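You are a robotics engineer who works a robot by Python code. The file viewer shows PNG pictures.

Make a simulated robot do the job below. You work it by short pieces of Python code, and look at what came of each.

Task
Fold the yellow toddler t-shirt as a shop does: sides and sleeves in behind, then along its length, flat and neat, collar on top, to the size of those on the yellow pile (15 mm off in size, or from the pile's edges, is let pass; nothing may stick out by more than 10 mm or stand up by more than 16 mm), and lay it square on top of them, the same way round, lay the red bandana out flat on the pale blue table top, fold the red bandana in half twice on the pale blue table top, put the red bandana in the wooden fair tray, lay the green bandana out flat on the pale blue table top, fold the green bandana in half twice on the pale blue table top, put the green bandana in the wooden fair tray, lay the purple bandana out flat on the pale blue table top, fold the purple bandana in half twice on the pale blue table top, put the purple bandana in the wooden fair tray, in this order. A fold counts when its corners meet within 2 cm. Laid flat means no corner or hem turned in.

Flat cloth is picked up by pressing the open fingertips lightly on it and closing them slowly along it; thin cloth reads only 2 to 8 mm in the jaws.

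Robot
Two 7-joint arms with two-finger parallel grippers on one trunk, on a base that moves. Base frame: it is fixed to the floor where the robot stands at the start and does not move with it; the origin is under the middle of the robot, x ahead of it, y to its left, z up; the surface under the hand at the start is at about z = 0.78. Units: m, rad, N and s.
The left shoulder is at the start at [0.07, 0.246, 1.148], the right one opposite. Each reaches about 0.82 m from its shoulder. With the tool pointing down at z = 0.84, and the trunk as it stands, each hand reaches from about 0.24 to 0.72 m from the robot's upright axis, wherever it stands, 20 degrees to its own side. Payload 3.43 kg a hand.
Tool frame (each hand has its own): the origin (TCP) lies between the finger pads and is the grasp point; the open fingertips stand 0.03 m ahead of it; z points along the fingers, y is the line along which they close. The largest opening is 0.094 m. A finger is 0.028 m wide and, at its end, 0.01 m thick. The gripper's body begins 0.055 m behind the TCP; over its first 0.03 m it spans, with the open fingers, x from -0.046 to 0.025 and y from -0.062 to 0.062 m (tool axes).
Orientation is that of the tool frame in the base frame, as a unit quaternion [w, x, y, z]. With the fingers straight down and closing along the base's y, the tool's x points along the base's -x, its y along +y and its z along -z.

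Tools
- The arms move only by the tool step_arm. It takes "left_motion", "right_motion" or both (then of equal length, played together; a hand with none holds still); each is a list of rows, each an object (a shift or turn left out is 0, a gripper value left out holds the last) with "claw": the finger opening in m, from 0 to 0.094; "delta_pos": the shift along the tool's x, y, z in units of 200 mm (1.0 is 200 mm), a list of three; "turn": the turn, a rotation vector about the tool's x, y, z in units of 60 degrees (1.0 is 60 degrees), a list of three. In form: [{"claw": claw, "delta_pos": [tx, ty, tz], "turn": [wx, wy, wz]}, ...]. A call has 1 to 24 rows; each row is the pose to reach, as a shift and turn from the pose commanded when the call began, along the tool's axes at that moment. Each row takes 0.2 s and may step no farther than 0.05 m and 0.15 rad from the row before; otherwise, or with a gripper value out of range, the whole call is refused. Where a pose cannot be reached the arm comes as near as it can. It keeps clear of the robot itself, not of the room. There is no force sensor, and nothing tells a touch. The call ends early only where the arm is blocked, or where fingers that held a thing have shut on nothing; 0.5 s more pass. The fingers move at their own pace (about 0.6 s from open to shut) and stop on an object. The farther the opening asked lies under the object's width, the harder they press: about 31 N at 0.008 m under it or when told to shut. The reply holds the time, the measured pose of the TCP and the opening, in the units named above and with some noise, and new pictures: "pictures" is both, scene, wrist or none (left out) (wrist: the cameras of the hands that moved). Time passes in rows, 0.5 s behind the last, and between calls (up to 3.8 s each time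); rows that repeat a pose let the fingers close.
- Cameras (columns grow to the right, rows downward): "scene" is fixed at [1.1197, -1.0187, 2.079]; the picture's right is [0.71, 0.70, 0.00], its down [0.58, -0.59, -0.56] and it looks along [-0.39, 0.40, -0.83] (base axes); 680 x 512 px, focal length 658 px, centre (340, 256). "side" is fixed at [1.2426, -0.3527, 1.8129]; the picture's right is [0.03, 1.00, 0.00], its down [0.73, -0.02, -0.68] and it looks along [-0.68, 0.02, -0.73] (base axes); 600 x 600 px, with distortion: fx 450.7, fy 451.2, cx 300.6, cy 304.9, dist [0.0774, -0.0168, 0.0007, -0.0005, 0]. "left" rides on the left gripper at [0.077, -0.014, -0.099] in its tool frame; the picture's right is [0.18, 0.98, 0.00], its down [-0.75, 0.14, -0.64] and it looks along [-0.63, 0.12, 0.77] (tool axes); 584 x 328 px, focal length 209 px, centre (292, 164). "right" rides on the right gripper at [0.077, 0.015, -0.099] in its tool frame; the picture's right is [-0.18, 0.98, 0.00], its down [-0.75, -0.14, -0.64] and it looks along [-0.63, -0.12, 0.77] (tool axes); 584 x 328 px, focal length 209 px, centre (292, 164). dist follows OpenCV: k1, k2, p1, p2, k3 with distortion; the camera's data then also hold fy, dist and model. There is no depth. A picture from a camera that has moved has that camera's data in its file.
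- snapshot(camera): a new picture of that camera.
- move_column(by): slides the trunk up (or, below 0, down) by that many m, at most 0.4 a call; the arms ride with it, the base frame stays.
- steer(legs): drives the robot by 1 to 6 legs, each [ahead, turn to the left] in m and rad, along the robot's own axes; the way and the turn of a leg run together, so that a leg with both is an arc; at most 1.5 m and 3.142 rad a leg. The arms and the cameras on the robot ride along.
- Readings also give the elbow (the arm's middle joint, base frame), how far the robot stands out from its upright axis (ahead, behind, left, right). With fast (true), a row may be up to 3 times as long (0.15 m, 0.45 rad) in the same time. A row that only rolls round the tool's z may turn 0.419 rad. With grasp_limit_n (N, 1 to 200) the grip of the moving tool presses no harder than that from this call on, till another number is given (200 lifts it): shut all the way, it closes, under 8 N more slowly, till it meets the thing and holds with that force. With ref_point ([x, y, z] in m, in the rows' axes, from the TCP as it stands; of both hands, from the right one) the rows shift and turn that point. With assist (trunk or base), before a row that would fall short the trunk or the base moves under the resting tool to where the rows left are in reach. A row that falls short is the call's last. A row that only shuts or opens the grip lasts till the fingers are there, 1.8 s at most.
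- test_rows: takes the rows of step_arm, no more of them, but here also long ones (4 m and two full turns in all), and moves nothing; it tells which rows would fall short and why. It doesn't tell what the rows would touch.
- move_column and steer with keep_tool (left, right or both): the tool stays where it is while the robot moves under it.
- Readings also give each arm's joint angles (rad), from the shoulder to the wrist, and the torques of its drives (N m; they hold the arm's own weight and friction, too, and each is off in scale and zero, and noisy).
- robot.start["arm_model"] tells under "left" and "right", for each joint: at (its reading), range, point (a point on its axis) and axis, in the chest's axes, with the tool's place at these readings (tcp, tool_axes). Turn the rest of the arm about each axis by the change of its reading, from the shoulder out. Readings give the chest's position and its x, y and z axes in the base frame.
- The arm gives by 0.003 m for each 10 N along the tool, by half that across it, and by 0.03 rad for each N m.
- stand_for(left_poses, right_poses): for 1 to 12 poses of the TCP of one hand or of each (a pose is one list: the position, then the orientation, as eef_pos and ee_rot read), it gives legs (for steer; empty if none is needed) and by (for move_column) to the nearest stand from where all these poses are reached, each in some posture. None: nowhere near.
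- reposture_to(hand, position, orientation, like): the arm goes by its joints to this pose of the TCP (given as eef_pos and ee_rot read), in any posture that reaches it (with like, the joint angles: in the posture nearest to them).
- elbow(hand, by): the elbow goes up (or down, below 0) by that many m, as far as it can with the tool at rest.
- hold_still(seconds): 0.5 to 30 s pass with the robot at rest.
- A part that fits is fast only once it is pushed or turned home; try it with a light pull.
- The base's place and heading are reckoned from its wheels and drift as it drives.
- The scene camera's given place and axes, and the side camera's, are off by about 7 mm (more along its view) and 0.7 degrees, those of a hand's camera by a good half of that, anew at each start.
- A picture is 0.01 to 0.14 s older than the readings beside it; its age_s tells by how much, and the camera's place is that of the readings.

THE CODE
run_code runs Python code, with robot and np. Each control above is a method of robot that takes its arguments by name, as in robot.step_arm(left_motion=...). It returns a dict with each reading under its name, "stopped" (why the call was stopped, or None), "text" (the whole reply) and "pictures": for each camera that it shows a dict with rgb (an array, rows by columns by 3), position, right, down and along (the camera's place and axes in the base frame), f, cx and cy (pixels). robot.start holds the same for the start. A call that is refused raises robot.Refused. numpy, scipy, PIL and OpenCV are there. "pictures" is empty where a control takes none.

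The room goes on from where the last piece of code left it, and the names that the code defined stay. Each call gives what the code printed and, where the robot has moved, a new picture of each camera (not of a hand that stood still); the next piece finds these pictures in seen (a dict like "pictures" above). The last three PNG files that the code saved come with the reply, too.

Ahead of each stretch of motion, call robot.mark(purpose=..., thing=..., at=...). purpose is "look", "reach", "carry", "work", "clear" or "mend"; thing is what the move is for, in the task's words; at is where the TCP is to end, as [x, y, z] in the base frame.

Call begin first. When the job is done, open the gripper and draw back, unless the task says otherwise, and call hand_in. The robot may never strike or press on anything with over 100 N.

Request:
begin()

```text
The code runs in /workdir/runs/start0.
t: 0.0
left_eef_pos: [0.4822, -0.0664, 1.1097]
left_ee_rot: [0.0, 0.0, 1.0, 0.0]
left_grip_width: 0.094
left_joint angles: [2.44, -0.126, 0.88, 1.265, 0.005, -1.59, 1.381]
left_joint torques: [14.65, 6.82, 3.18, -8.16, -0.25, 0.07, 0.02]
left_elbow: [0.268, 0.187, 1.353]
right_eef_pos: [0.3113, -0.4143, 1.0382]
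right_ee_rot: [-0.001, 0.001, 1.0, 0.001]
right_grip_width: 0.094
right_joint angles: [2.004, 1.883, 1.477, 2.325, -0.515, -2.426, 1.4]
right_joint torques: [4.51, -4.8, 7.66, -0.2, 0.03, 0.01, 0.02]
right_elbow: [0.016, -0.531, 1.12]
trunk travel left (down, up): [-0.728, 0.112]
robot x, y, heading: [0.0013, 0.0007, 0.002]
stands out: [0.54, 0.27, 0.31, 0.6]
chest position: [0.0001, -0.0003, 1.1475]
chest axes: [[1.0, 0.0, -0.0001], [0.0, 1.0, 0.0002], [0.0001, -0.0002, 1.0]]
at 0 s; pictures: scene, right, left, side
```

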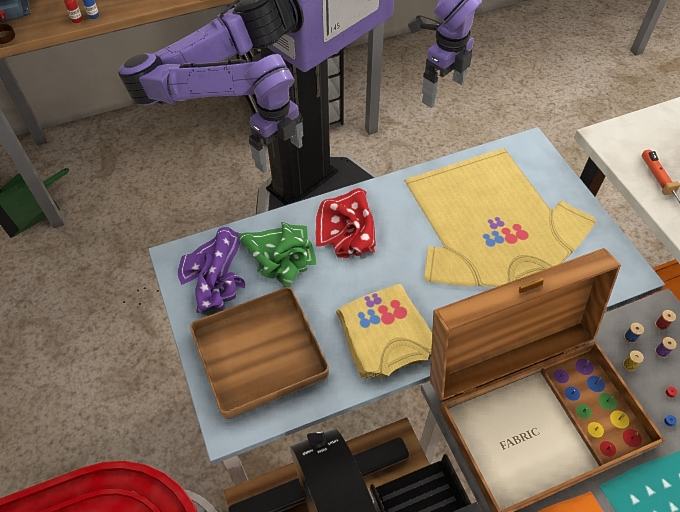

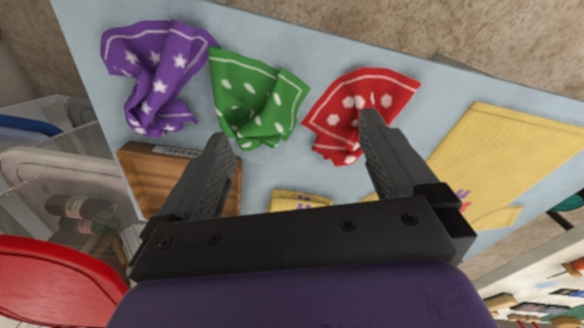

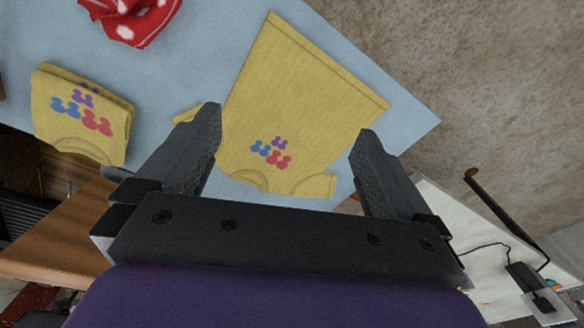

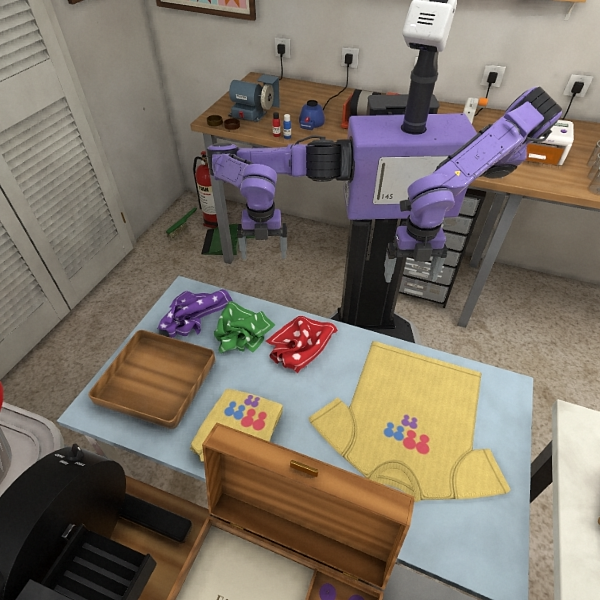

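```python
import numpy as np, cv2, json
from PIL import Image
print(robot.start.keys())
for k,v in robot.start['pictures'].items():
    print(k,{a:(b if a!='rgb' else b.shape) for a,b in v.items()})
print(robot.start['arm_model'])
print(robot.start['text'])
print([m for m in dir(robot) if not m.startswith('_')])
import os; print(os.getcwd(), os.listdir('.'))
```

```text
dict_keys(['stopped', 'text', 't', 'left_eef_pos', 'left_ee_rot', 'left_grip_width', 'left_joint angles', 'left_joint torques', 'left_elbow', 'right_eef_pos', 'right_ee_rot', 'right_grip_width', 'right_joint angles', 'right_joint torques', 'right_elbow', 'trunk travel left (down, up)', 'robot x, y, heading', 'stands out', 'chest position', 'chest axes', 'pictures', 'arm_model'])
scene {'position': array([ 1.1197, -1.0187,  2.079 ]), 'right': array([0.713 , 0.7012, 0.    ]), 'down': array([ 0.5802, -0.59  , -0.5614]), 'along': array([-0.3936,  0.4003, -0.8275]), 'f': 657.7, 'cx': 340.0, 'cy': 256.0, 'age_s': 0.11, 'rgb': (512, 680, 3)}
right {'position': array([ 0.2347, -0.4   ,  1.1377]), 'right': array([0.1876, 0.9822, 0.0025]), 'down': array([ 0.7536, -0.1456,  0.6411]), 'along': array([ 0.6301, -0.1184, -0.7675]), 'f': 209.1, 'cx': 292.0, 'cy': 164.0, 'age_s': 0.102, 'rgb': (328, 584, 3)}
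left {'position': array([ 0.4058, -0.0802,  1.2088]), 'right': array([-0.1826,  0.9832,  0.0012]), 'down': array([0.7526, 0.139 , 0.6437]), 'along': array([ 0.6326,  0.1184, -0.7654]), 'f': 209.1, 'cx': 292.0, 'cy': 164.0, 'age_s': 0.093, 'rgb': (328, 584, 3)}
side {'position': array([ 1.2426, -0.3527,  1.8129]), 'right': array([0.0284, 0.9996, 0.    ]), 'down': array([ 0.7334, -0.0209, -0.6794]), 'along': array([-0.6792,  0.0193, -0.7337]), 'f': 450.7, 'cx': 300.6, 'cy': 304.9, 'fy': 451.2, 'dist': array([ 0.0774, -0.0168,  0.0007, -0.0005,  0.    ]), 'model': 'radial', 'age_s': 0.1, 'rgb': (600, 600, 3)}
{'left': {'at': [2.44014, -0.12619, 0.88, 1.26536, 0.00559, -1.59017, 1.38125], 'range': [[-1.15192, 2.96706], [-0.40143, 2.56563], [-2.56563, 2.56563], [0.03491, 2.51327], [-2.86234, 2.86234], [-2.86234, 2.86234], [-3.00197, 3.00197]], 'point': [[0.0699, 0.1773, 0.0], [0.0699, 0.2465, 0.0], [0.1255, 0.2356, 0.0659], [0.2678, 0.1875, 0.2051], [0.3461, 0.1086, 0.2057], [0.4818, -0.0659, 0.1523], [0.4819, -0.0659, 0.0973]], 'axis': [[0.0, -1.0, 0.0002], [-0.7639, 0.0001, 0.6453], [-0.6402, 0.1257, -0.7579], [0.6405, 0.632, -0.4362], [-0.597, 0.7671, 0.2347], [-0.8509, -0.163, 0.4994], [-0.001, 0.0003, 1.0]], 'slides': [False, False, False, False, False, False, False], 'tcp': [0.482, -0.0659, -0.0377], 'tool_axes': [[-1.0, -0.0001, -0.001], [-0.0001, 1.0, -0.0003], [0.001, -0.0003, -1.0]]}, 'right': {'at': [2.00329, 1.88269, 1.47585, 2.3246, -0.51452, -2.42566, 1.39993], 'range': [[-1.15192, 2.96706], [-0.40143, 2.56563], [-2.56563, 2.56563], [0.03491, 2.51327], [-2.86234, 2.86234], [-2.86234, 2.86234], [-3.00197, 3.00197]], 'point': [[0.0699, -0.1768, 0.0001], [0.0699, -0.246, 0.0001], [0.0457, -0.3287, -0.011], [0.0159, -0.5307, -0.0278], [0.1188, -0.5116, 0.0094], [0.3114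, -0.414, 0.081], [0.3113, -0.414, 0.026]], 'axis': [[0.0, -1.0, 0.0002], [0.4192, -0.0002, -0.9079], [-0.2786, -0.9518, -0.1284], [-0.3354, -0.0289, 0.9416], [0.8468, 0.4288, 0.3147], [0.8523, -0.1485, -0.5015], [-0.0014, 0.001, -1.0]], 'slides': [False, False, False, False, False, False, False], 'tcp': [0.3111, -0.4138, -0.109], 'tool_axes': [[-1.0, 0.002, 0.0014], [0.002, 1.0, 0.001], [-0.0014, 0.001, -1.0]]}}
t: 0.0
left_eef_pos: [0.4822, -0.0664, 1.1097]
left_ee_rot: [0.0, 0.0, 1.0, 0.0]
left_grip_width: 0.094
left_joint angles: [2.44, -0.126, 0.88, 1.265, 0.005, -1.59, 1.381]
left_joint torques: [14.65, 6.82, 3.18, -8.16, -0.25, 0.07, 0.02]
left_elbow: [0.268, 0.187, 1.353]
right_eef_pos: [0.3113, -0.4143, 1.0382]
right_ee_rot: [-0.001, 0.001, 1.0, 0.001]
right_grip_width: 0.094
right_joint angles: [2.004, 1.883, 1.477, 2.325, -0.515, -2.426, 1.4]
right_joint torques: [4.51, -4.8, 7.66, -0.2, 0.03, 0.01, 0.02]
right_elbow: [0.016, -0.531, 1.12]
trunk travel left (down, up): [-0.728, 0.112]
robot x, y, heading: [0.0013, 0.0007, 0.002]
stands out: [0.54, 0.27, 0.31, 0.6]
chest position: [0.0001, -0.0003, 1.1475]
chest axes: [[1.0, 0.0, -0.0001], [0.0, 1.0, 0.0002], [0.0001, -0.0002, 1.0]]
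['Refused', 'start']
/workdir/runs/start0 ['now.json', '.link', '.new', '.mark', '.shown', 'printed.txt', 'pics']
at 0 s; pictures: none, as the robot has not moved
```

```python
from scipy.spatial.transform import Rotation as Rot
from scipy.optimize import least_squares
S0=robot.start['pictures']
def proj(cam,P):
    P=np.asarray(P,float); d=P-cam['position']
    x=d@cam['right'];y=d@cam['down'];z=d@cam['along']
    x=x/z;y=y/z
    if 'dist' in cam:
        k1,k2,p1,p2,k3=cam['dist'];r2=x*x+y*y
        rr=1+k1*r2+k2*r2*r2+k3*r2**3
        x,y=x*rr+2*p1*x*y+p2*(r2+2*x*x), y*rr+p1*(r2+2*y*y)+2*p2*x*y
    return np.stack([cam['f']*x+cam['cx'],cam.get('fy',cam['f'])*y+cam['cy']],-1)
def ray(cam,uv):
    uv=np.asarray(uv,float)
    x=(uv[...,0]-cam['cx'])/cam['f'];y=(uv[...,1]-cam['cy'])/cam.get('fy',cam['f'])
    if 'dist' in cam:
        k1,k2,p1,p2,k3=cam['dist'];x0,y0=x.copy(),y.copy()
        for _ in range(12):
            r2=x*x+y*y;rr=1+k1*r2+k2*r2*r2+k3*r2**3
            x,y=(x0-2*p1*x*y-p2*(r2+2*x*x))/rr,(y0-p1*(r2+2*y*y)-2*p2*x*y)/rr
    return x[...,None]*cam['right']+y[...,None]*cam['down']+cam['along']
def onz(cam,uv,z):
    r=ray(cam,uv);t=(z-cam['position'][2])/r[...,2]
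    return cam['position']+r*np.asarray(t)[...,None]
def tri(obs):
    A=np.zeros((3,3));b=np.zeros(3)
    for cam,uv in obs:
        r=ray(cam,uv);r/=np.linalg.norm(r);M=np.eye(3)-np.outer(r,r);A+=M;b+=M@cam['position']
    P=np.linalg.solve(A,b)
    return P,[np.round(proj(c,P)-uv,1) for c,uv in obs]
def topview(cam,x0,x1,y0,y1,z=0.78,ppm=1000,grid=0.05):
    # picture: up = +x, left = +y
    H=int(round((x1-x0)*ppm));W=int(round((y1-y0)*ppm))
    xs=x1-(np.arange(H)+.5)/ppm;ys=y1-(np.arange(W)+.5)/ppm
    X,Y=np.meshgrid(xs,ys,indexing='ij')
    P=np.stack([X,Y,np.full_like(X,z)],-1)
    uv=proj(cam,P).astype(np.float32)
    bad=((P-cam['position'])@cam['along'])<0.01
    uv[bad]=-100
    im=cv2.remap(np.ascontiguousarray(cam['rgb']),uv[...,0],uv[...,1],cv2.INTER_CUBIC)
    if grid:
        ov=im.copy()
        for x in np.arange(np.ceil(x0/grid-1e-9)*grid,x1,grid):
            r=int((x1-x)*ppm);cv2.line(ov,(0,r),(W,r),(0,0,0),1)
        for y in np.arange(np.ceil(y0/grid-1e-9)*grid,y1,grid):
            c=int((y1-y)*ppm);cv2.line(ov,(c,0),(c,H),(0,0,0),1)
        im=cv2.addWeighted(ov,0.25,im,0.75,0)
        for x in np.arange(np.ceil(x0/grid-1e-9)*grid,x1,grid):
            r=int((x1-x)*ppm);cv2.putText(im,'%.2f'%x,(2,r-2),0,0.4,(0,0,255),1,cv2.LINE_AA)
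        for y in np.arange(np.ceil(y0/grid-1e-9)*grid,y1,grid):
            c=int((y1-y)*ppm);cv2.putText(im,'%.2f'%y,(c+1,12),0,0.4,(0,0,255),1,cv2.LINE_AA)
    return im
def save(im,name): Image.fromarray(im).save(name+'.png')
def crop(cam,u0,u1,v0,v1,s=4,ticks=20):
    im=cv2.resize(np.ascontiguousarray(cam['rgb'][v0:v1,u0:u1]),None,fx=s,fy=s,interpolation=cv2.INTER_CUBIC)
    if ticks:
        for u in range(-(-u0//ticks)*ticks,u1,ticks):
            c=int((u-u0+.5)*s);cv2.line(im,(c,0),(c,8),(255,255,0),1);cv2.putText(im,str(u),(c+1,20),0,0.4,(255,255,0),1,cv2.LINE_AA)
        for v in range(-(-v0//ticks)*ticks,v1,ticks):
            r=int((v-v0+.5)*s);cv2.line(im,(0,r),(8,r),(255,255,0),1);cv2.putText(im,str(v),(10,r+4),0,0.4,(255,255,0),1,cv2.LINE_AA)
    return im
save(topview(S0['scene'],0.1,1.0,-0.9,0.3),'a')
save(topview(S0['side'],0.1,1.0,-0.9,0.3),'b')
save(topview(S0['left'],0.1,1.0,-0.9,0.3),'c')
```

```text
at 0 s; pictures: a.png, b.png, c.png
```

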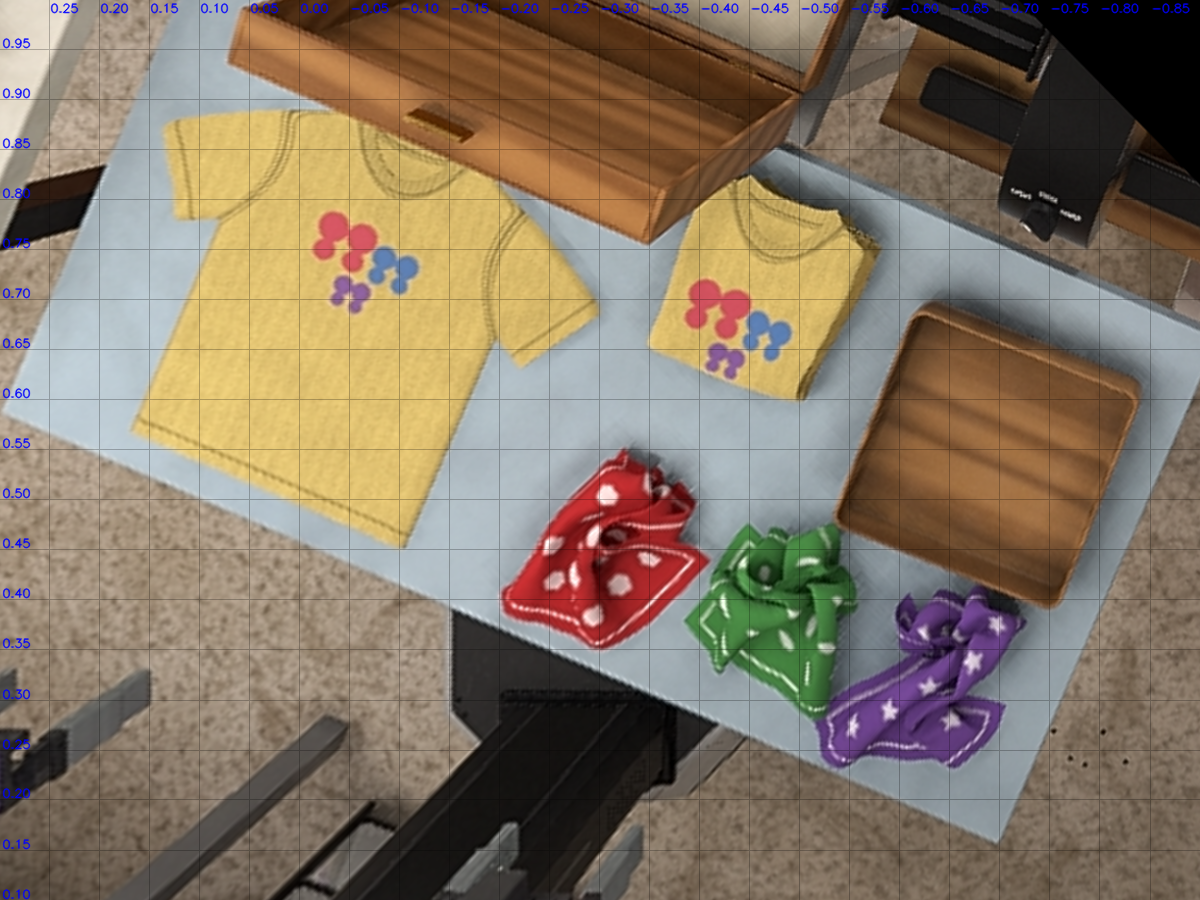

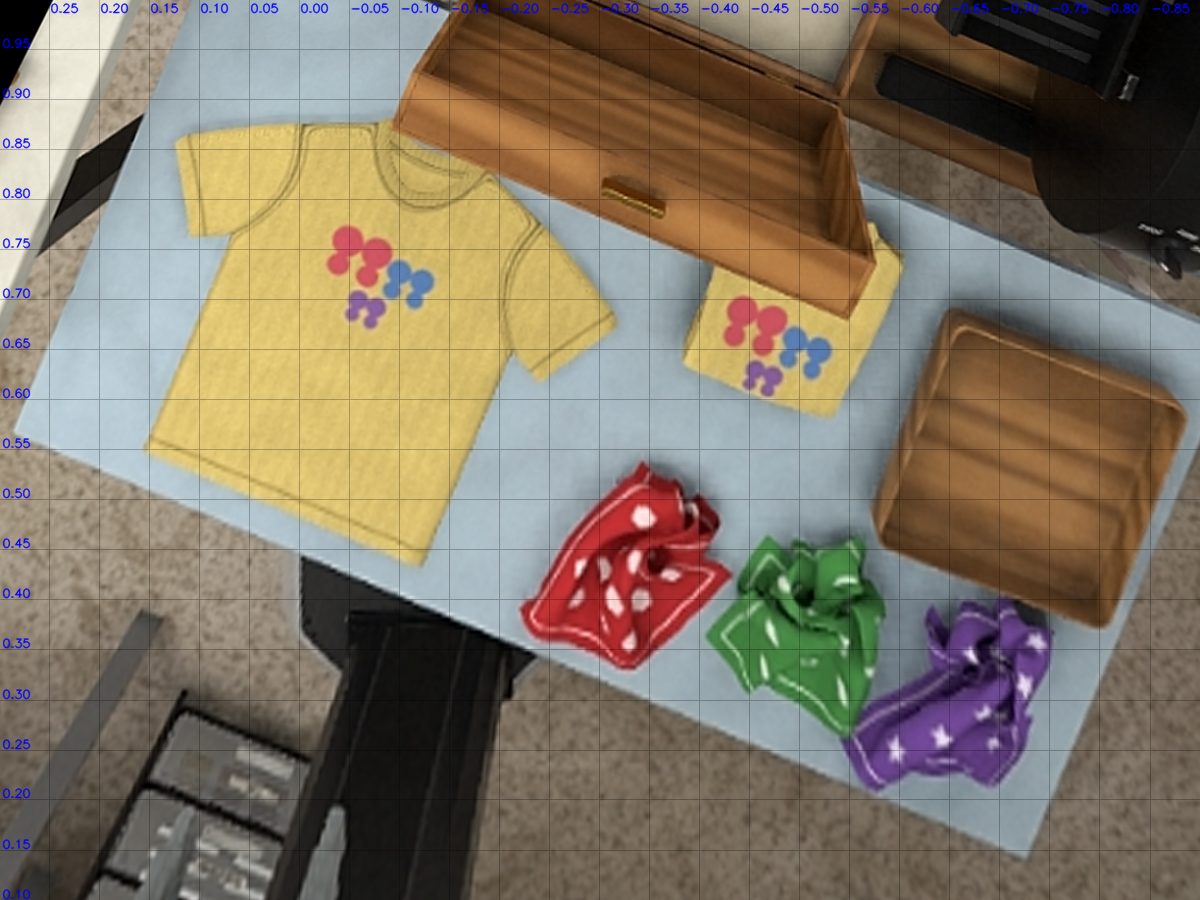

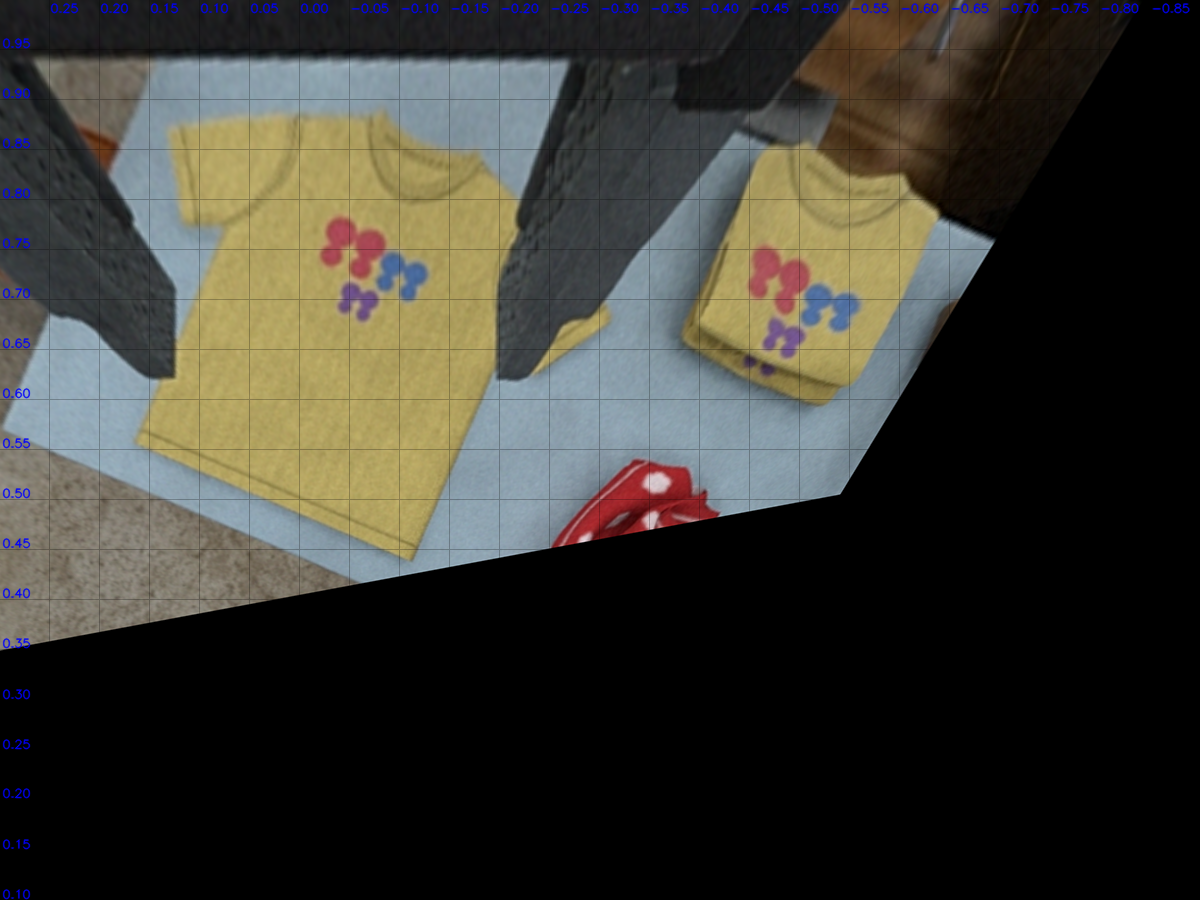

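```python
import time
def snap(name,n=1):
    acc=None
    for i in range(n):
        r=robot.snapshot(camera=name); c=r['pictures'][name]
        acc=c['rgb'].astype(np.float32) if acc is None else acc+c['rgb']
    c=dict(c);c['rgb']=np.clip(acc/n+.5,0,255).astype(np.uint8); c['reading']={k:v for k,v in r.items() if k!='pictures'}
    return c
t=time.time()
A0={k:snap(k,4) for k in ['scene','side','left','right']}
print(time.time()-t, A0['right']['reading']['text'])
save(crop(A0['scene'],300,640,110,400,4),'a')
save(crop(A0['side'],170,550,320,540,4),'b')
save(crop(A0['left'],0,460,0,230,3),'c')
```

```text
5.613240480422974 taken
at 0 s; pictures: a.png, b.png, c.png
```

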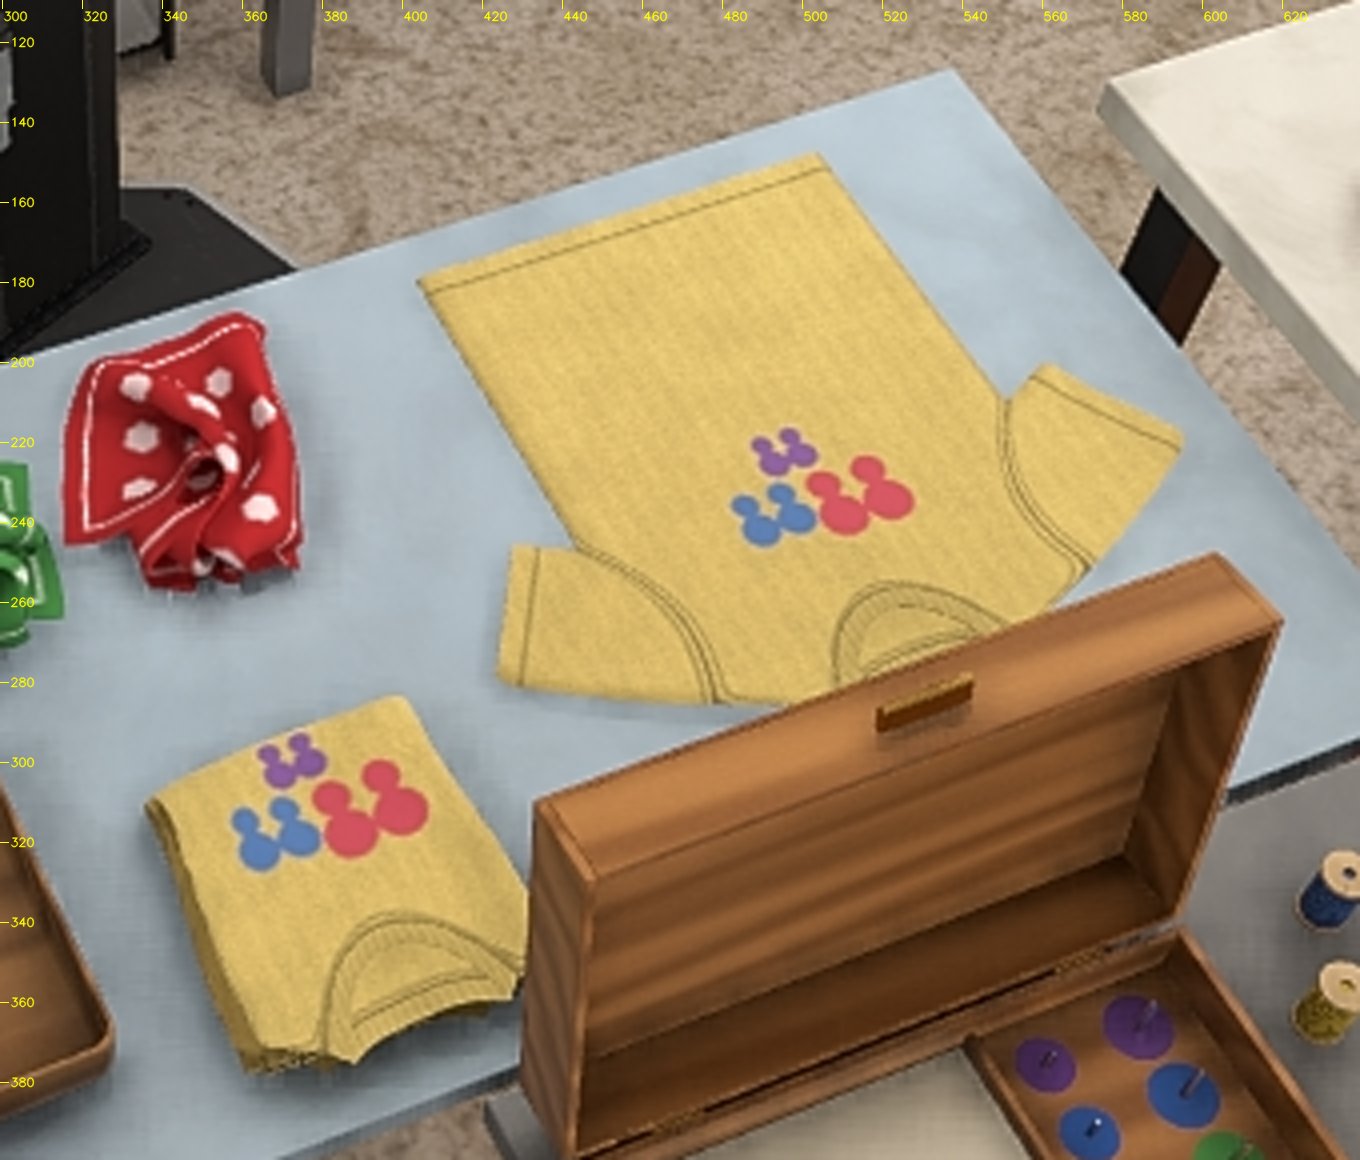

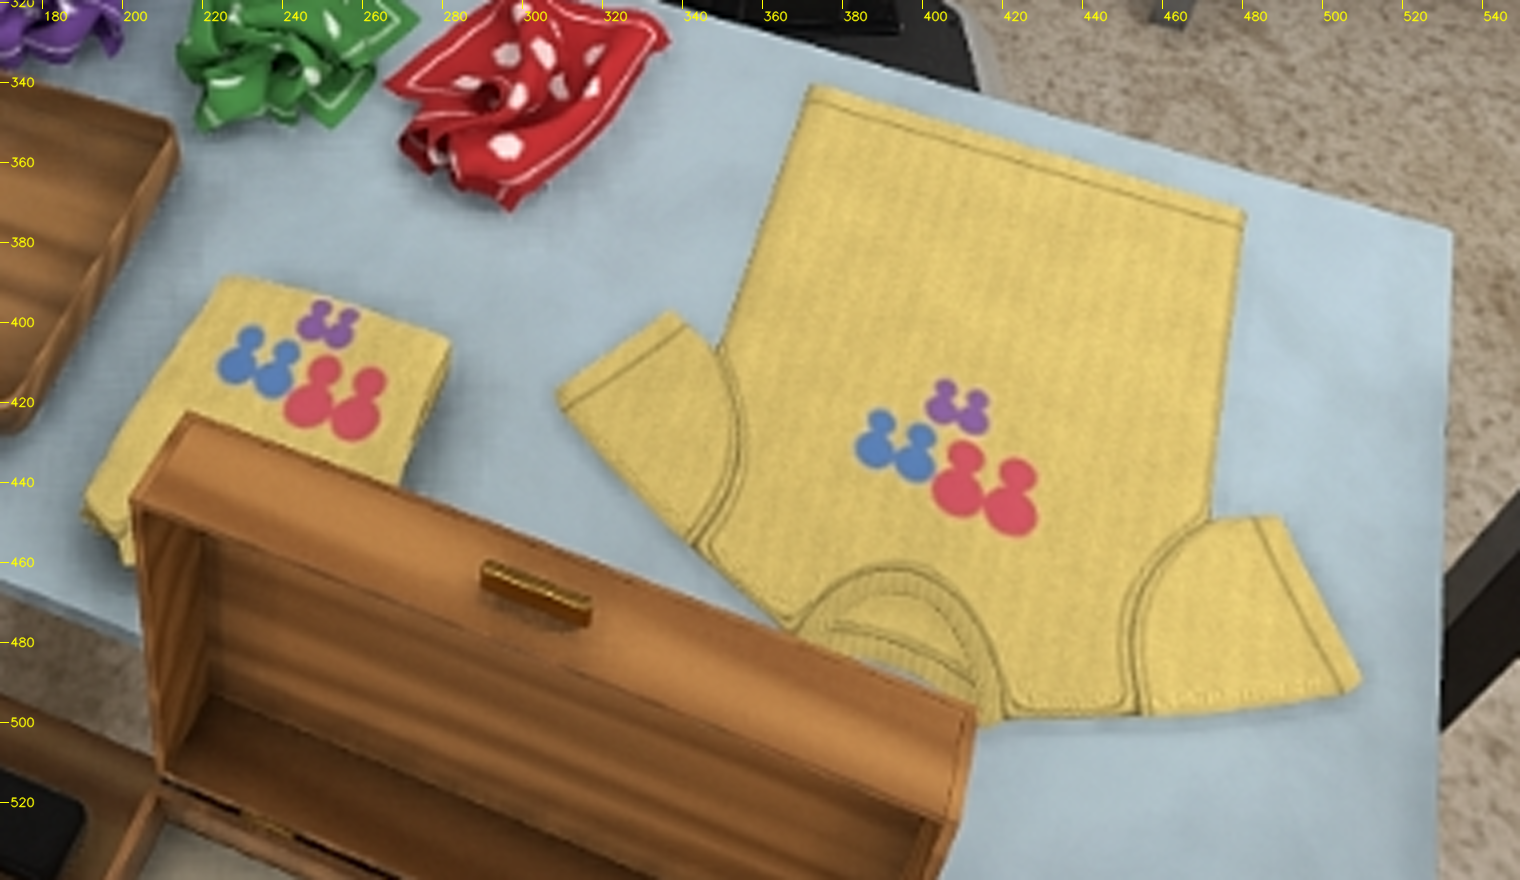

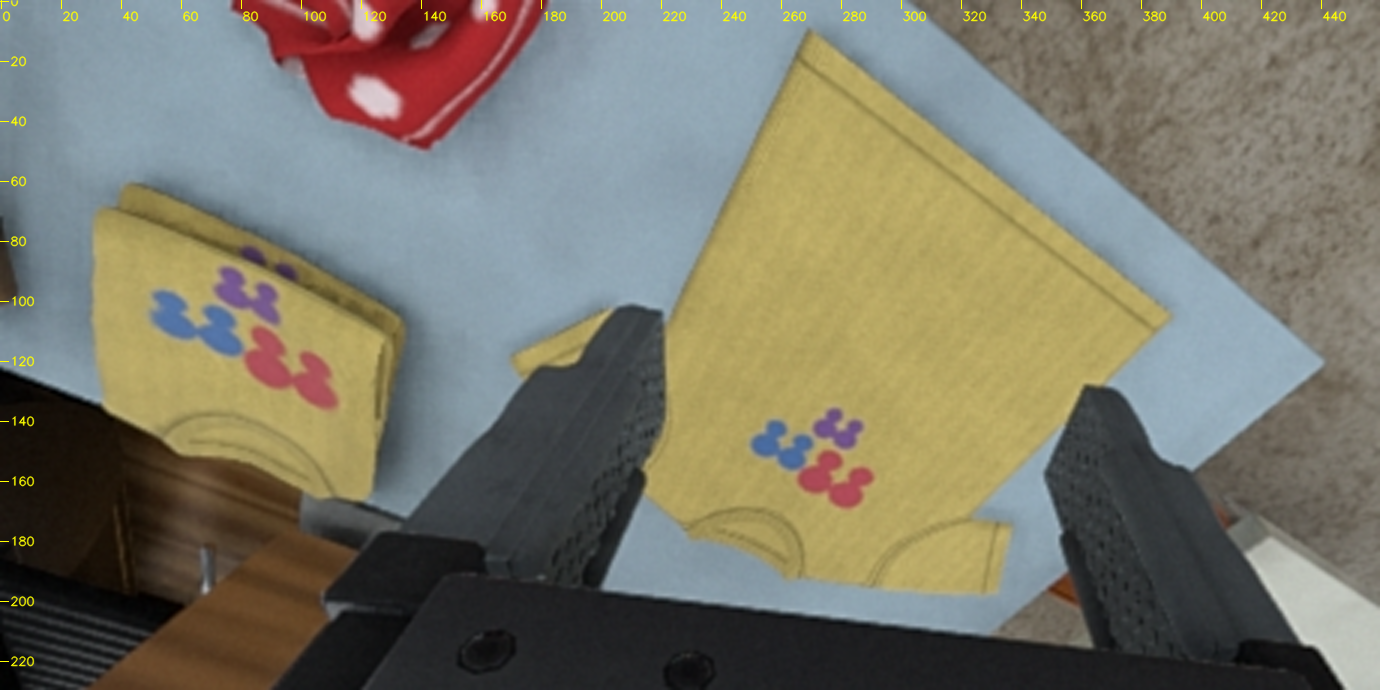

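```python
save(crop(A0['scene'],130,400,170,480,4),'a')
save(crop(A0['side'],40,360,260,490,4),'b')
save(crop(A0['right'],40,584,0,250,3),'c')
```

```text
at 0 s; pictures: a.png, b.png, c.png
```

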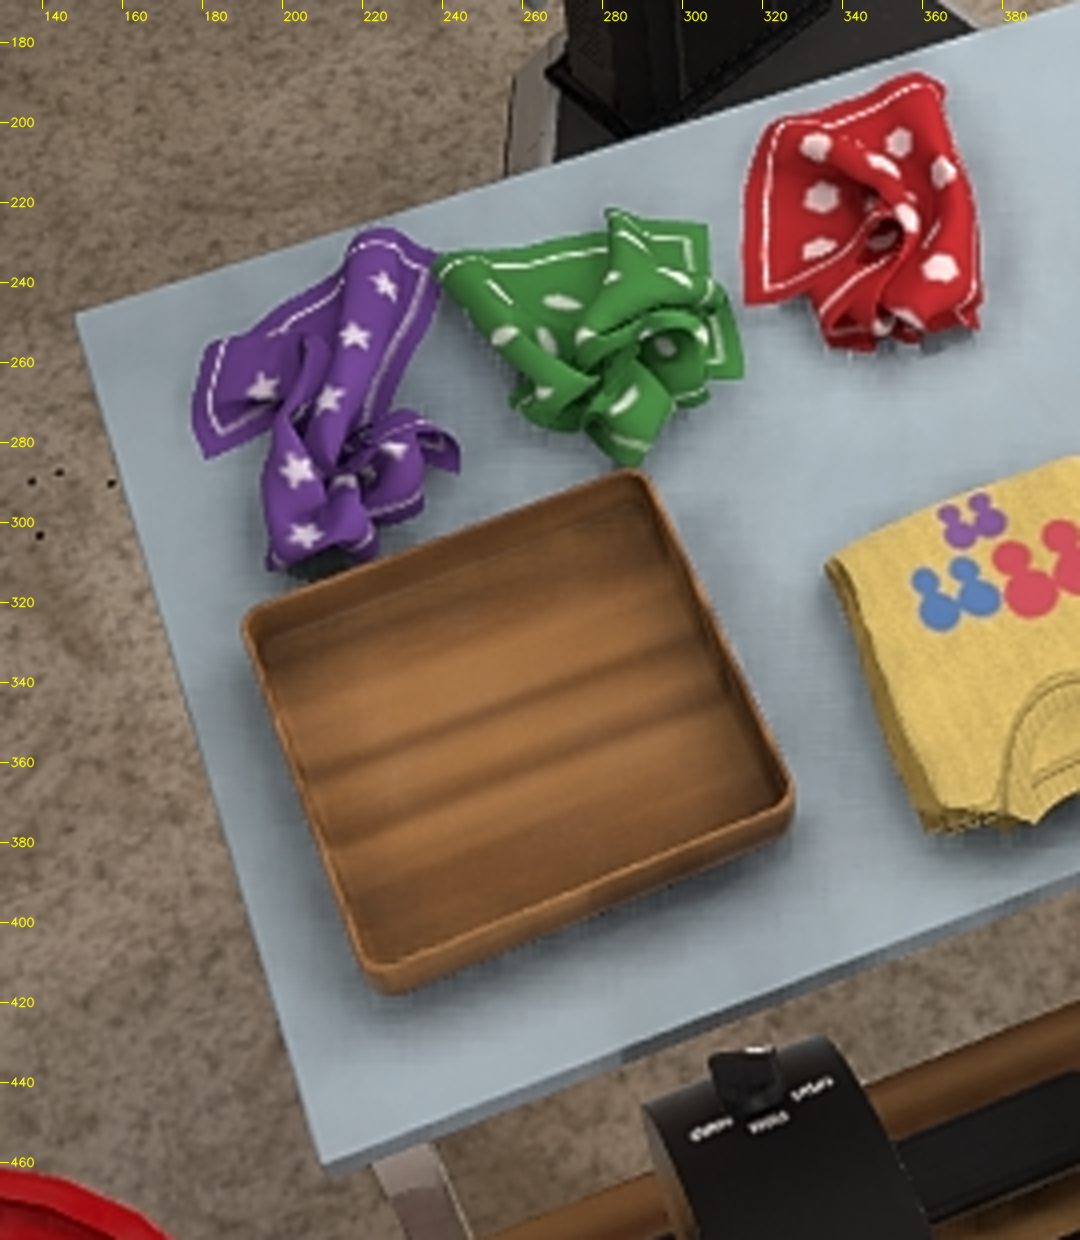

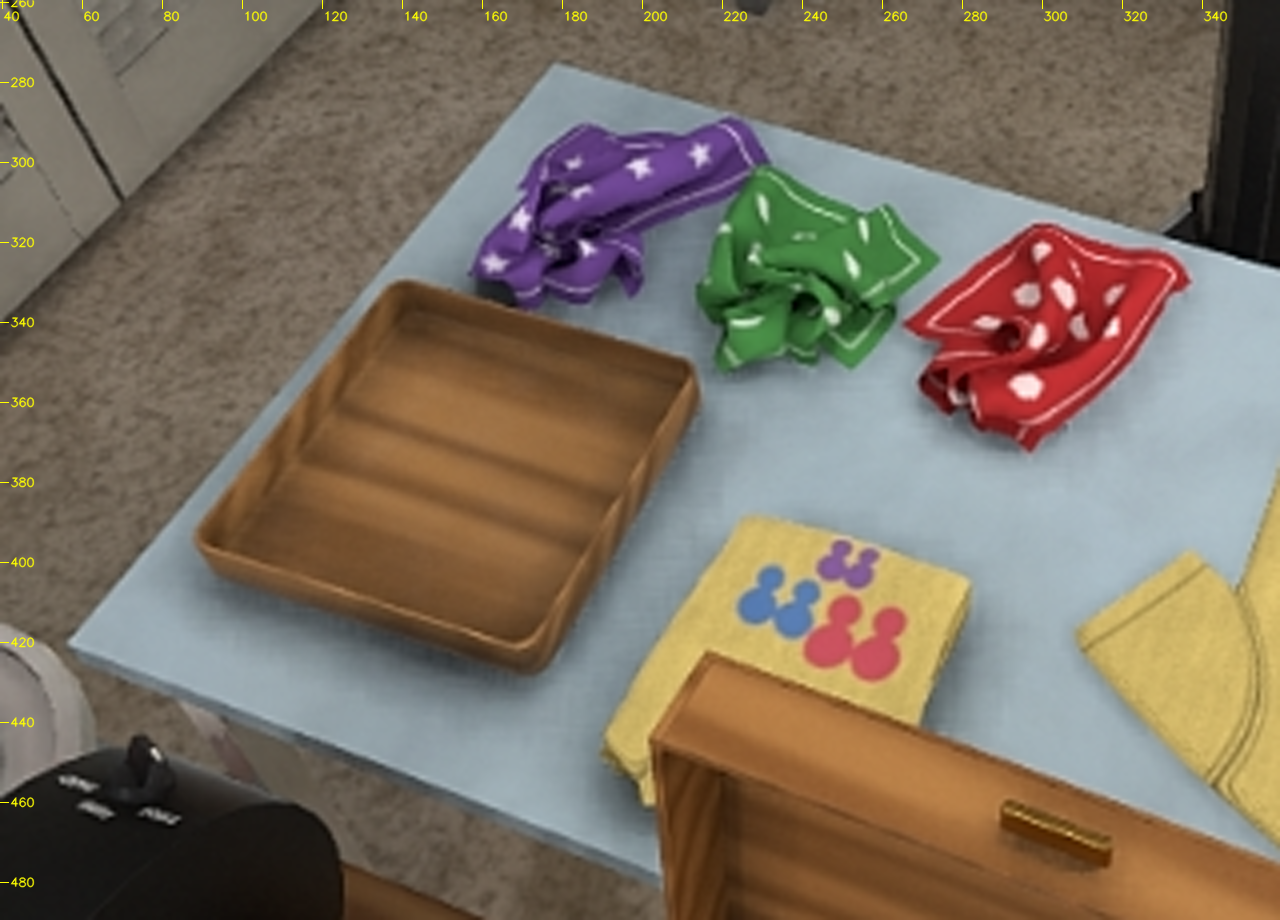

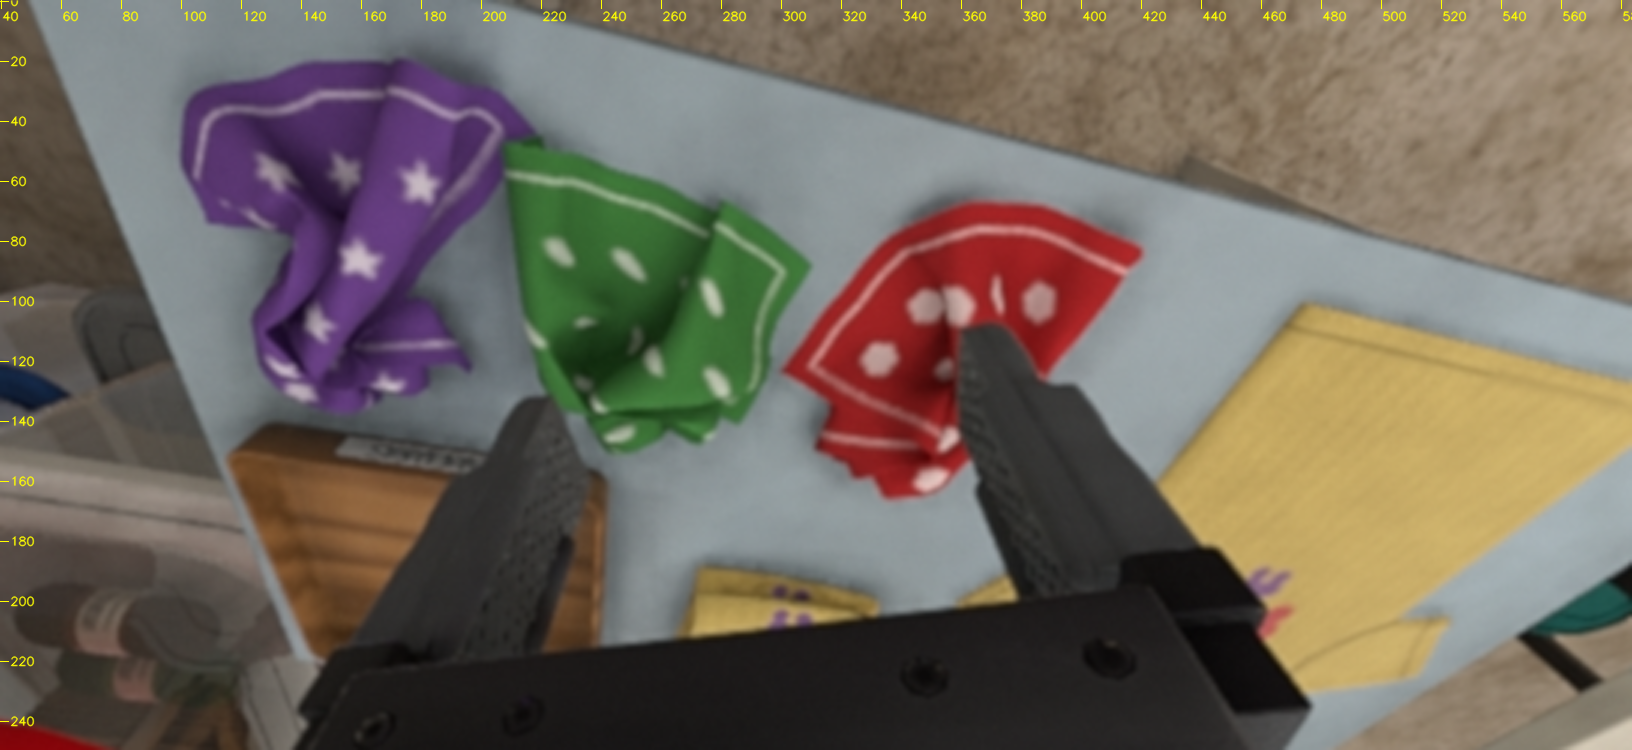

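```python
def cv_(u0,v0,s,d): return {k:np.array([u0+x/s,v0+y/s]) for k,(x,y) in d.items()}
O={}
O['scene']={**cv_(300,110,4,dict(tNL=(952,68),hemL=(820,152),hemR=(416,279),sLu=(1048,362),sLo=(1186,436),sRu=(513,544),sRo=(496,685),pitL=(1006,400),pitR=(578,547),shL=(1090,570),shR=(717,703),
 r1=(890,499),r2=(843,514),b1=(797,517),b2=(762,529),p1=(802,454),p2=(775,461),Pr1=(402,810),Pr2=(351,833),Pb1=(298,836),Pb2=(260,850),Pp1=(310,762),Pp2=(280,773),
 lid1=(535,803),lid2=(1216,552),lid3=(1283,620),lid4=(595,880))),
 **cv_(130,170,4,dict(tNR=(75,315),tFR=(323,1164),g1=(708,225),g2=(744,378),rc=(745,305),pc1=(205,459),pc2=(460,473)))}
O['side']={**cv_(170,320,4,dict(tNL=(1452,232),hemL=(1246,211),hemR=(811,84),sLu=(1281,517),sLo=(1363,686),sRu=(673,309),sRo=(554,395),pitL=(1210,519),pitR=(720,349),shL=(1140,716),shR=(693,545),
 r1=(1010,511),r2=(958,492),b1=(914,463),b2=(875,449),p1=(974,420),p2=(942,409),Pr1=(356,417),Pr2=(308,406),Pb1=(273,379),Pb2=(237,366),Pp1=(339,334),Pp2=(312,327),
 lid1=(189,411),lid2=(978,709),lid3=(953,822),lid4=(131,497))),
 **cv_(40,260,4,dict(tNR=(556,63),tFR=(68,645),g1=(941,259),g2=(851,368),rc=(904,324),pc2=(637,297)))}
O['left']=cv_(0,0,3,dict(tNL=(1325,361),hemL=(1173,317),hemR=(809,29),sLu=(1012,523),sLo=(998,594),sRo=(510,358),pitL=(975,516),r1=(846,495),r2=(815,479),b1=(792,459),b2=(767,444),p1=(845,439),p2=(825,428),Pr1=(316,387),Pr2=(268,369),Pb1=(221,338),Pb2=(174,320),Pp1=(263,310),Pp2=(233,294)))
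O['right']=cv_(40,0,3,dict(hemR=(1305,302),sLu=(1451,620),sLo=(1418,676),g1=(812,266),rc=(782,371),pc1=(208,222),pc2=(471,371)))
def adj(cam,p):
    # p: shift and turn in camera axes
    B=np.stack([cam['right'],cam['down'],cam['along']],1)
    U,_,Vt=np.linalg.svd(B);B=U@Vt
    B2=B@Rot.from_rotvec(p[3:6]).as_matrix()
    c=dict(cam);c['position']=cam['position']+B@p[:3];c['right'],c['down'],c['along']=B2.T
    return c
names=sorted({k for c in O.values() for k in c})
cn=['scene','side','left','right']
P0={n:tri([(A0[c],O[c][n]) for c in cn if n in O[c]])[0] for n in names}
tabl=['tNL','tNR','tFR'];shirt=['hemL','hemR','sLu','sLo','sRu','sRo','pitL','pitR','shL','shR','r1','r2','b1','b2','p1','p2']
def res(x):
    r=[];P=dict(zip(names,x[26:].reshape(-1,3)))
    for i,c in enumerate(cn):
        p=x[6*i:6*i+6];cam=adj(A0[c],p)
        for n,uv in O[c].items(): r+=list((proj(cam,P[n])-uv)/0.5)
        s=1 if i<2 else .55
        r+=list(p[:3]/(np.array([.004,.004,.007])*s))+list(p[3:]/(0.008*s))
    for n in tabl:r.append((P[n][2]-x[24])/0.0005)
    for n in shirt:r.append((P[n][2]-x[25])/0.001)
    r.append((x[25]-x[24]-0.003)/0.003); r.append((x[24]-0.78)/0.006)
    return np.array(r)
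x0=np.concatenate([np.zeros(24),[.78,.783],np.concatenate([P0[n] for n in names])])
sol=least_squares(res,x0,loss='soft_l1');x=sol.x
print(sol.cost,x[24:26]);print(np.round(x[:24].reshape(4,6),4))
cov=np.linalg.inv(sol.jac.T@sol.jac);print('sd',np.sqrt(np.diag(cov))[24:29])
PT=dict(zip(names,x[26:].reshape(-1,3)));CORR={c:x[6*i:6*i+6] for i,c in enumerate(cn)}
for n in names: print(n,np.round(PT[n],4),[np.round(proj(adj(A0[c],CORR[c]),PT[n])-O[c][n],1).tolist() for c in cn if n in O[c]])
```

```text
23.23174034584286 [0.779301   0.78532479]
[[-0.002   0.0007 -0.0088  0.0031 -0.0078 -0.0034]
 [ 0.0019 -0.0021  0.0061 -0.0018  0.0072  0.004 ]
 [-0.0011  0.0004  0.0027  0.0015  0.0007 -0.0015]
 [ 0.0011 -0.0003 -0.0007  0.0054 -0.0017 -0.0028]]
sd [0.00336998 0.00311406 0.003014   0.0024798  0.00323319]
Pb1 [ 0.6781 -0.4795  0.8158] [[0.1, 0.3], [0.2, -0.2], [-0.1, -0.0]]
Pb2 [ 0.6691 -0.5019  0.8176] [[-0.4, 0.2], [0.1, -0.4], [0.1, 0.3]]
Pp1 [ 0.6503 -0.4411  0.8176] [[-0.1, -0.0], [-0.2, -0.1], [0.1, 0.1]]
Pp2 [ 0.6432 -0.4575  0.8155] [[-0.0, 0.2], [0.2, -0.2], [0.0, 0.1]]
Pr1 [ 0.7068 -0.4287  0.8179] [[-0.5, 0.0], [-0.1, -0.1], [0.3, 0.3]]
Pr2 [ 0.6975 -0.4576  0.8164] [[0.2, 0.2], [0.0, -0.2], [-0.0, -0.1]]
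b1 [ 0.7313 -0.0919  0.7858] [[0.0, 0.1], [0.2, 0.1], [-0.1, -0.4]]
b2 [ 0.7212 -0.1137  0.7853] [[-0.1, -0.0], [0.2, 0.0], [-0.2, -0.0]]
g1 [ 0.3664 -0.3916  0.7805] [[-0.2, -0.1], [0.2, 0.2], [-0.0, 0.1]]
g2 [ 0.4657 -0.4553  0.7823] [[-0.0, -0.1], [-0.0, 0.1]]
hemL [0.5571 0.1627 0.7854] [[-0.1, -0.0], [-0.2, 0.2], [0.2, 0.1]]
hemR [ 0.4398 -0.1115  0.7851] [[0.4, 0.0], [-0.0, -0.1], [0.0, -0.4], [0.0, 0.4]]
lid1 [ 0.8213 -0.4882  1.0428] [[-0.1, -0.2], [-0.0, 0.2]]
lid2 [ 0.9651 -0.1518  1.044 ] [[0.1, 0.2], [0.0, -0.1]]
lid3 [ 1.0106 -0.1737  1.0561] [[0.1, 0.2], [0.1, -0.2]]
lid4 [ 0.8693 -0.5069  1.0577] [[-0.1, -0.2], [-0.1, 0.2]]
p1 [ 0.704  -0.0506  0.7855] [[0.1, -0.0], [-0.2, 0.1], [0.1, -0.1]]
p2 [ 0.696  -0.0681  0.7857] [[-0.1, 0.4], [0.1, -0.0], [0.2, -0.1]]
pc1 [ 0.2813 -0.7148  0.7778] [[0.3, 0.1], [-0.1, -0.1]]
pc2 [ 0.3932 -0.6154  0.778 ] [[0.0, -0.4], [-0.6, 0.4], [0.1, -0.1]]
pitL [0.7684 0.0753 0.7846] [[0.2, -0.3], [0.1, -0.3], [-1.1, 0.1]]
pitR [ 0.6506 -0.2015  0.7851] [[0.2, -0.2], [-0.3, 0.0]]
r1 [ 0.7628 -0.0411  0.7856] [[-0.2, 0.0], [0.2, 0.2], [-0.1, -0.2]]
r2 [ 0.7498 -0.0699  0.7855] [[0.2, 0.0], [-0.1, 0.0], [0.0, -0.2]]
rc [ 0.428  -0.4187  0.7828] [[-0.2, 0.0], [-0.1, 0.0], [0.2, 0.0]]
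sLo [0.8647 0.1291 0.7853] [[0.2, -0.1], [0.3, -0.2], [-0.6, -0.3], [-0.2, 0.0]]
sLu [0.7704 0.1149 0.7862] [[-0.4, 0.5], [-0.2, 0.4], [0.3, 0.6], [0.2, -1.2]]
sRo [ 0.6787 -0.3085  0.7842] [[0.5, -1.0], [-0.2, 0.0], [-0.4, 0.1]]
sRu [ 0.6212 -0.2281  0.7853] [[-0.0, -0.1], [-0.0, 0.1]]
shL [0.8791 0.0018 0.7851] [[0.2, -0.3], [-0.2, 0.1]]
shR [ 0.7785 -0.2312  0.7854] [[-0.2, -0.1], [0.1, 0.3]]
tFR [ 0.6541 -0.9263  0.7793] [[0.1, 0.3], [0.1, -0.3]]
tNL [0.5713 0.2964 0.7792] [[-0.2, 0.0], [0.1, -0.2], [-0.0, 0.3]]
tNR [ 0.1429 -0.7082  0.7793] [[0.0, -0.0], [-0.1, -0.0]]
at 0 s; pictures: none, as the robot has not moved
```

```python
ZT=0.7795
d=PT['tNL']-PT['tNR'];TH=np.arctan2(d[1],d[0])-np.pi/2;print(np.degrees(TH))
RT=Rot.from_euler('z',TH).as_matrix()
def T2B(p): return np.asarray(p,float)@RT.T
def B2T(p): return np.asarray(p,float)@RT
def fix(cam,name):
    c=adj(cam,CORR[name])
    c['position']=B2T(c['position'])
    for k in('right','down','along'):c[k]=B2T(c[k])
    return c
def topview(cam,x0,x1,y0,y1,z=0.78,ppm=1000,grid=0.05):
    H=int(round((x1-x0)*ppm));W=int(round((y1-y0)*ppm))
    xs=x1-(np.arange(H)+.5)/ppm;ys=y1-(np.arange(W)+.5)/ppm
    X,Y=np.meshgrid(xs,ys,indexing='ij')
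    P=np.stack([X,Y,np.full_like(X,z)],-1)
    uv=(proj(cam,P)-0.5).astype(np.float32)
    uv[((P-cam['position'])@cam['along'])<0.01]=-100
    im=cv2.remap(np.ascontiguousarray(cam['rgb']),uv[...,0],uv[...,1],cv2.INTER_CUBIC)
    if grid:
        ov=im.copy();gx=np.arange(np.ceil(x0/grid-1e-6),x1/grid)*grid;gy=np.arange(np.ceil(y0/grid-1e-6),y1/grid)*grid
        for x in gx: r=int(round((x1-x)*ppm));cv2.line(ov,(0,r),(W,r),(0,0,0),1)
        for y in gy: c=int(round((y1-y)*ppm));cv2.line(ov,(c,0),(c,H),(0,0,0),1)
        im=cv2.addWeighted(ov,0.2,im,0.8,0)
        for x in gx: r=int((x1-x)*ppm);cv2.putText(im,'%.2f'%x,(2,r-2),0,0.4,(0,0,255),1,cv2.LINE_AA)
        for y in gy: c=int((y1-y)*ppm);cv2.putText(im,'%.2f'%y,(c+1,12),0,0.4,(0,0,255),1,cv2.LINE_AA)
    return im
C0={k:fix(A0[k],k) for k in cn}
for n in names: print(n,np.round(B2T(PT[n]),4))
save(topview(C0['scene'],0.38,1.0,-0.62,0.52,0.783,1200),'a')
save(np.hstack([topview(C0[k],0.64,0.98,-0.30,0.0,0.816,2000,0.02) for k in['scene','left']]),'b')
save(np.hstack([topview(C0[k],0.42,0.92,-0.06,0.5,0.785,1400) for k in['side','left']]),'c')
```

```text
-23.095076062423942
Pb1 [ 0.8119 -0.1751  0.8158]
Pb2 [ 0.8123 -0.1992  0.8176]
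Pp1 [ 0.7712 -0.1507  0.8176]
Pp2 [ 0.7711 -0.1686  0.8155]
Pr1 [ 0.8183 -0.1171  0.8179]
Pr2 [ 0.8211 -0.1474  0.8164]
b1 [0.7088 0.2023 0.7858]
b2 [0.708  0.1783 0.7853]
g1 [ 0.4906 -0.2165  0.7805]
g2 [ 0.607  -0.2362  0.7823]
hemL [0.4486 0.3682 0.7854]
hemR [0.4483 0.0699 0.7851]
lid1 [ 0.9469 -0.1269  1.0428]
lid2 [0.9473 0.239  1.044 ]
lid3 [0.9977 0.2367 1.0561]
lid4 [ 0.9985 -0.1253  1.0577]
p1 [0.6674 0.2296 0.7855]
p2 [0.667  0.2104 0.7857]
pc1 [ 0.5391 -0.5472  0.7778]
pc2 [ 0.6031 -0.4119  0.778 ]
pitL [0.6773 0.3707 0.7846]
pitR [0.6775 0.0699 0.7851]
r1 [0.7178 0.2614 0.7856]
r2 [0.7172 0.2299 0.7855]
rc [ 0.558  -0.2173  0.7828]
sLo [0.7447 0.4579 0.7853]
sLu [0.6636 0.4079 0.7862]
sRo [ 0.7453 -0.0175  0.7842]
sRu [0.6609 0.0338 0.7853]
shL [0.8079 0.3465 0.7851]
shR [0.8068 0.0927 0.7854]
tFR [ 0.965  -0.5955  0.7793]
tNL [0.4092 0.4967 0.7792]
tNR [ 0.4092 -0.5954  0.7793]
at 0 s; pictures: a.png, b.png, c.png
```

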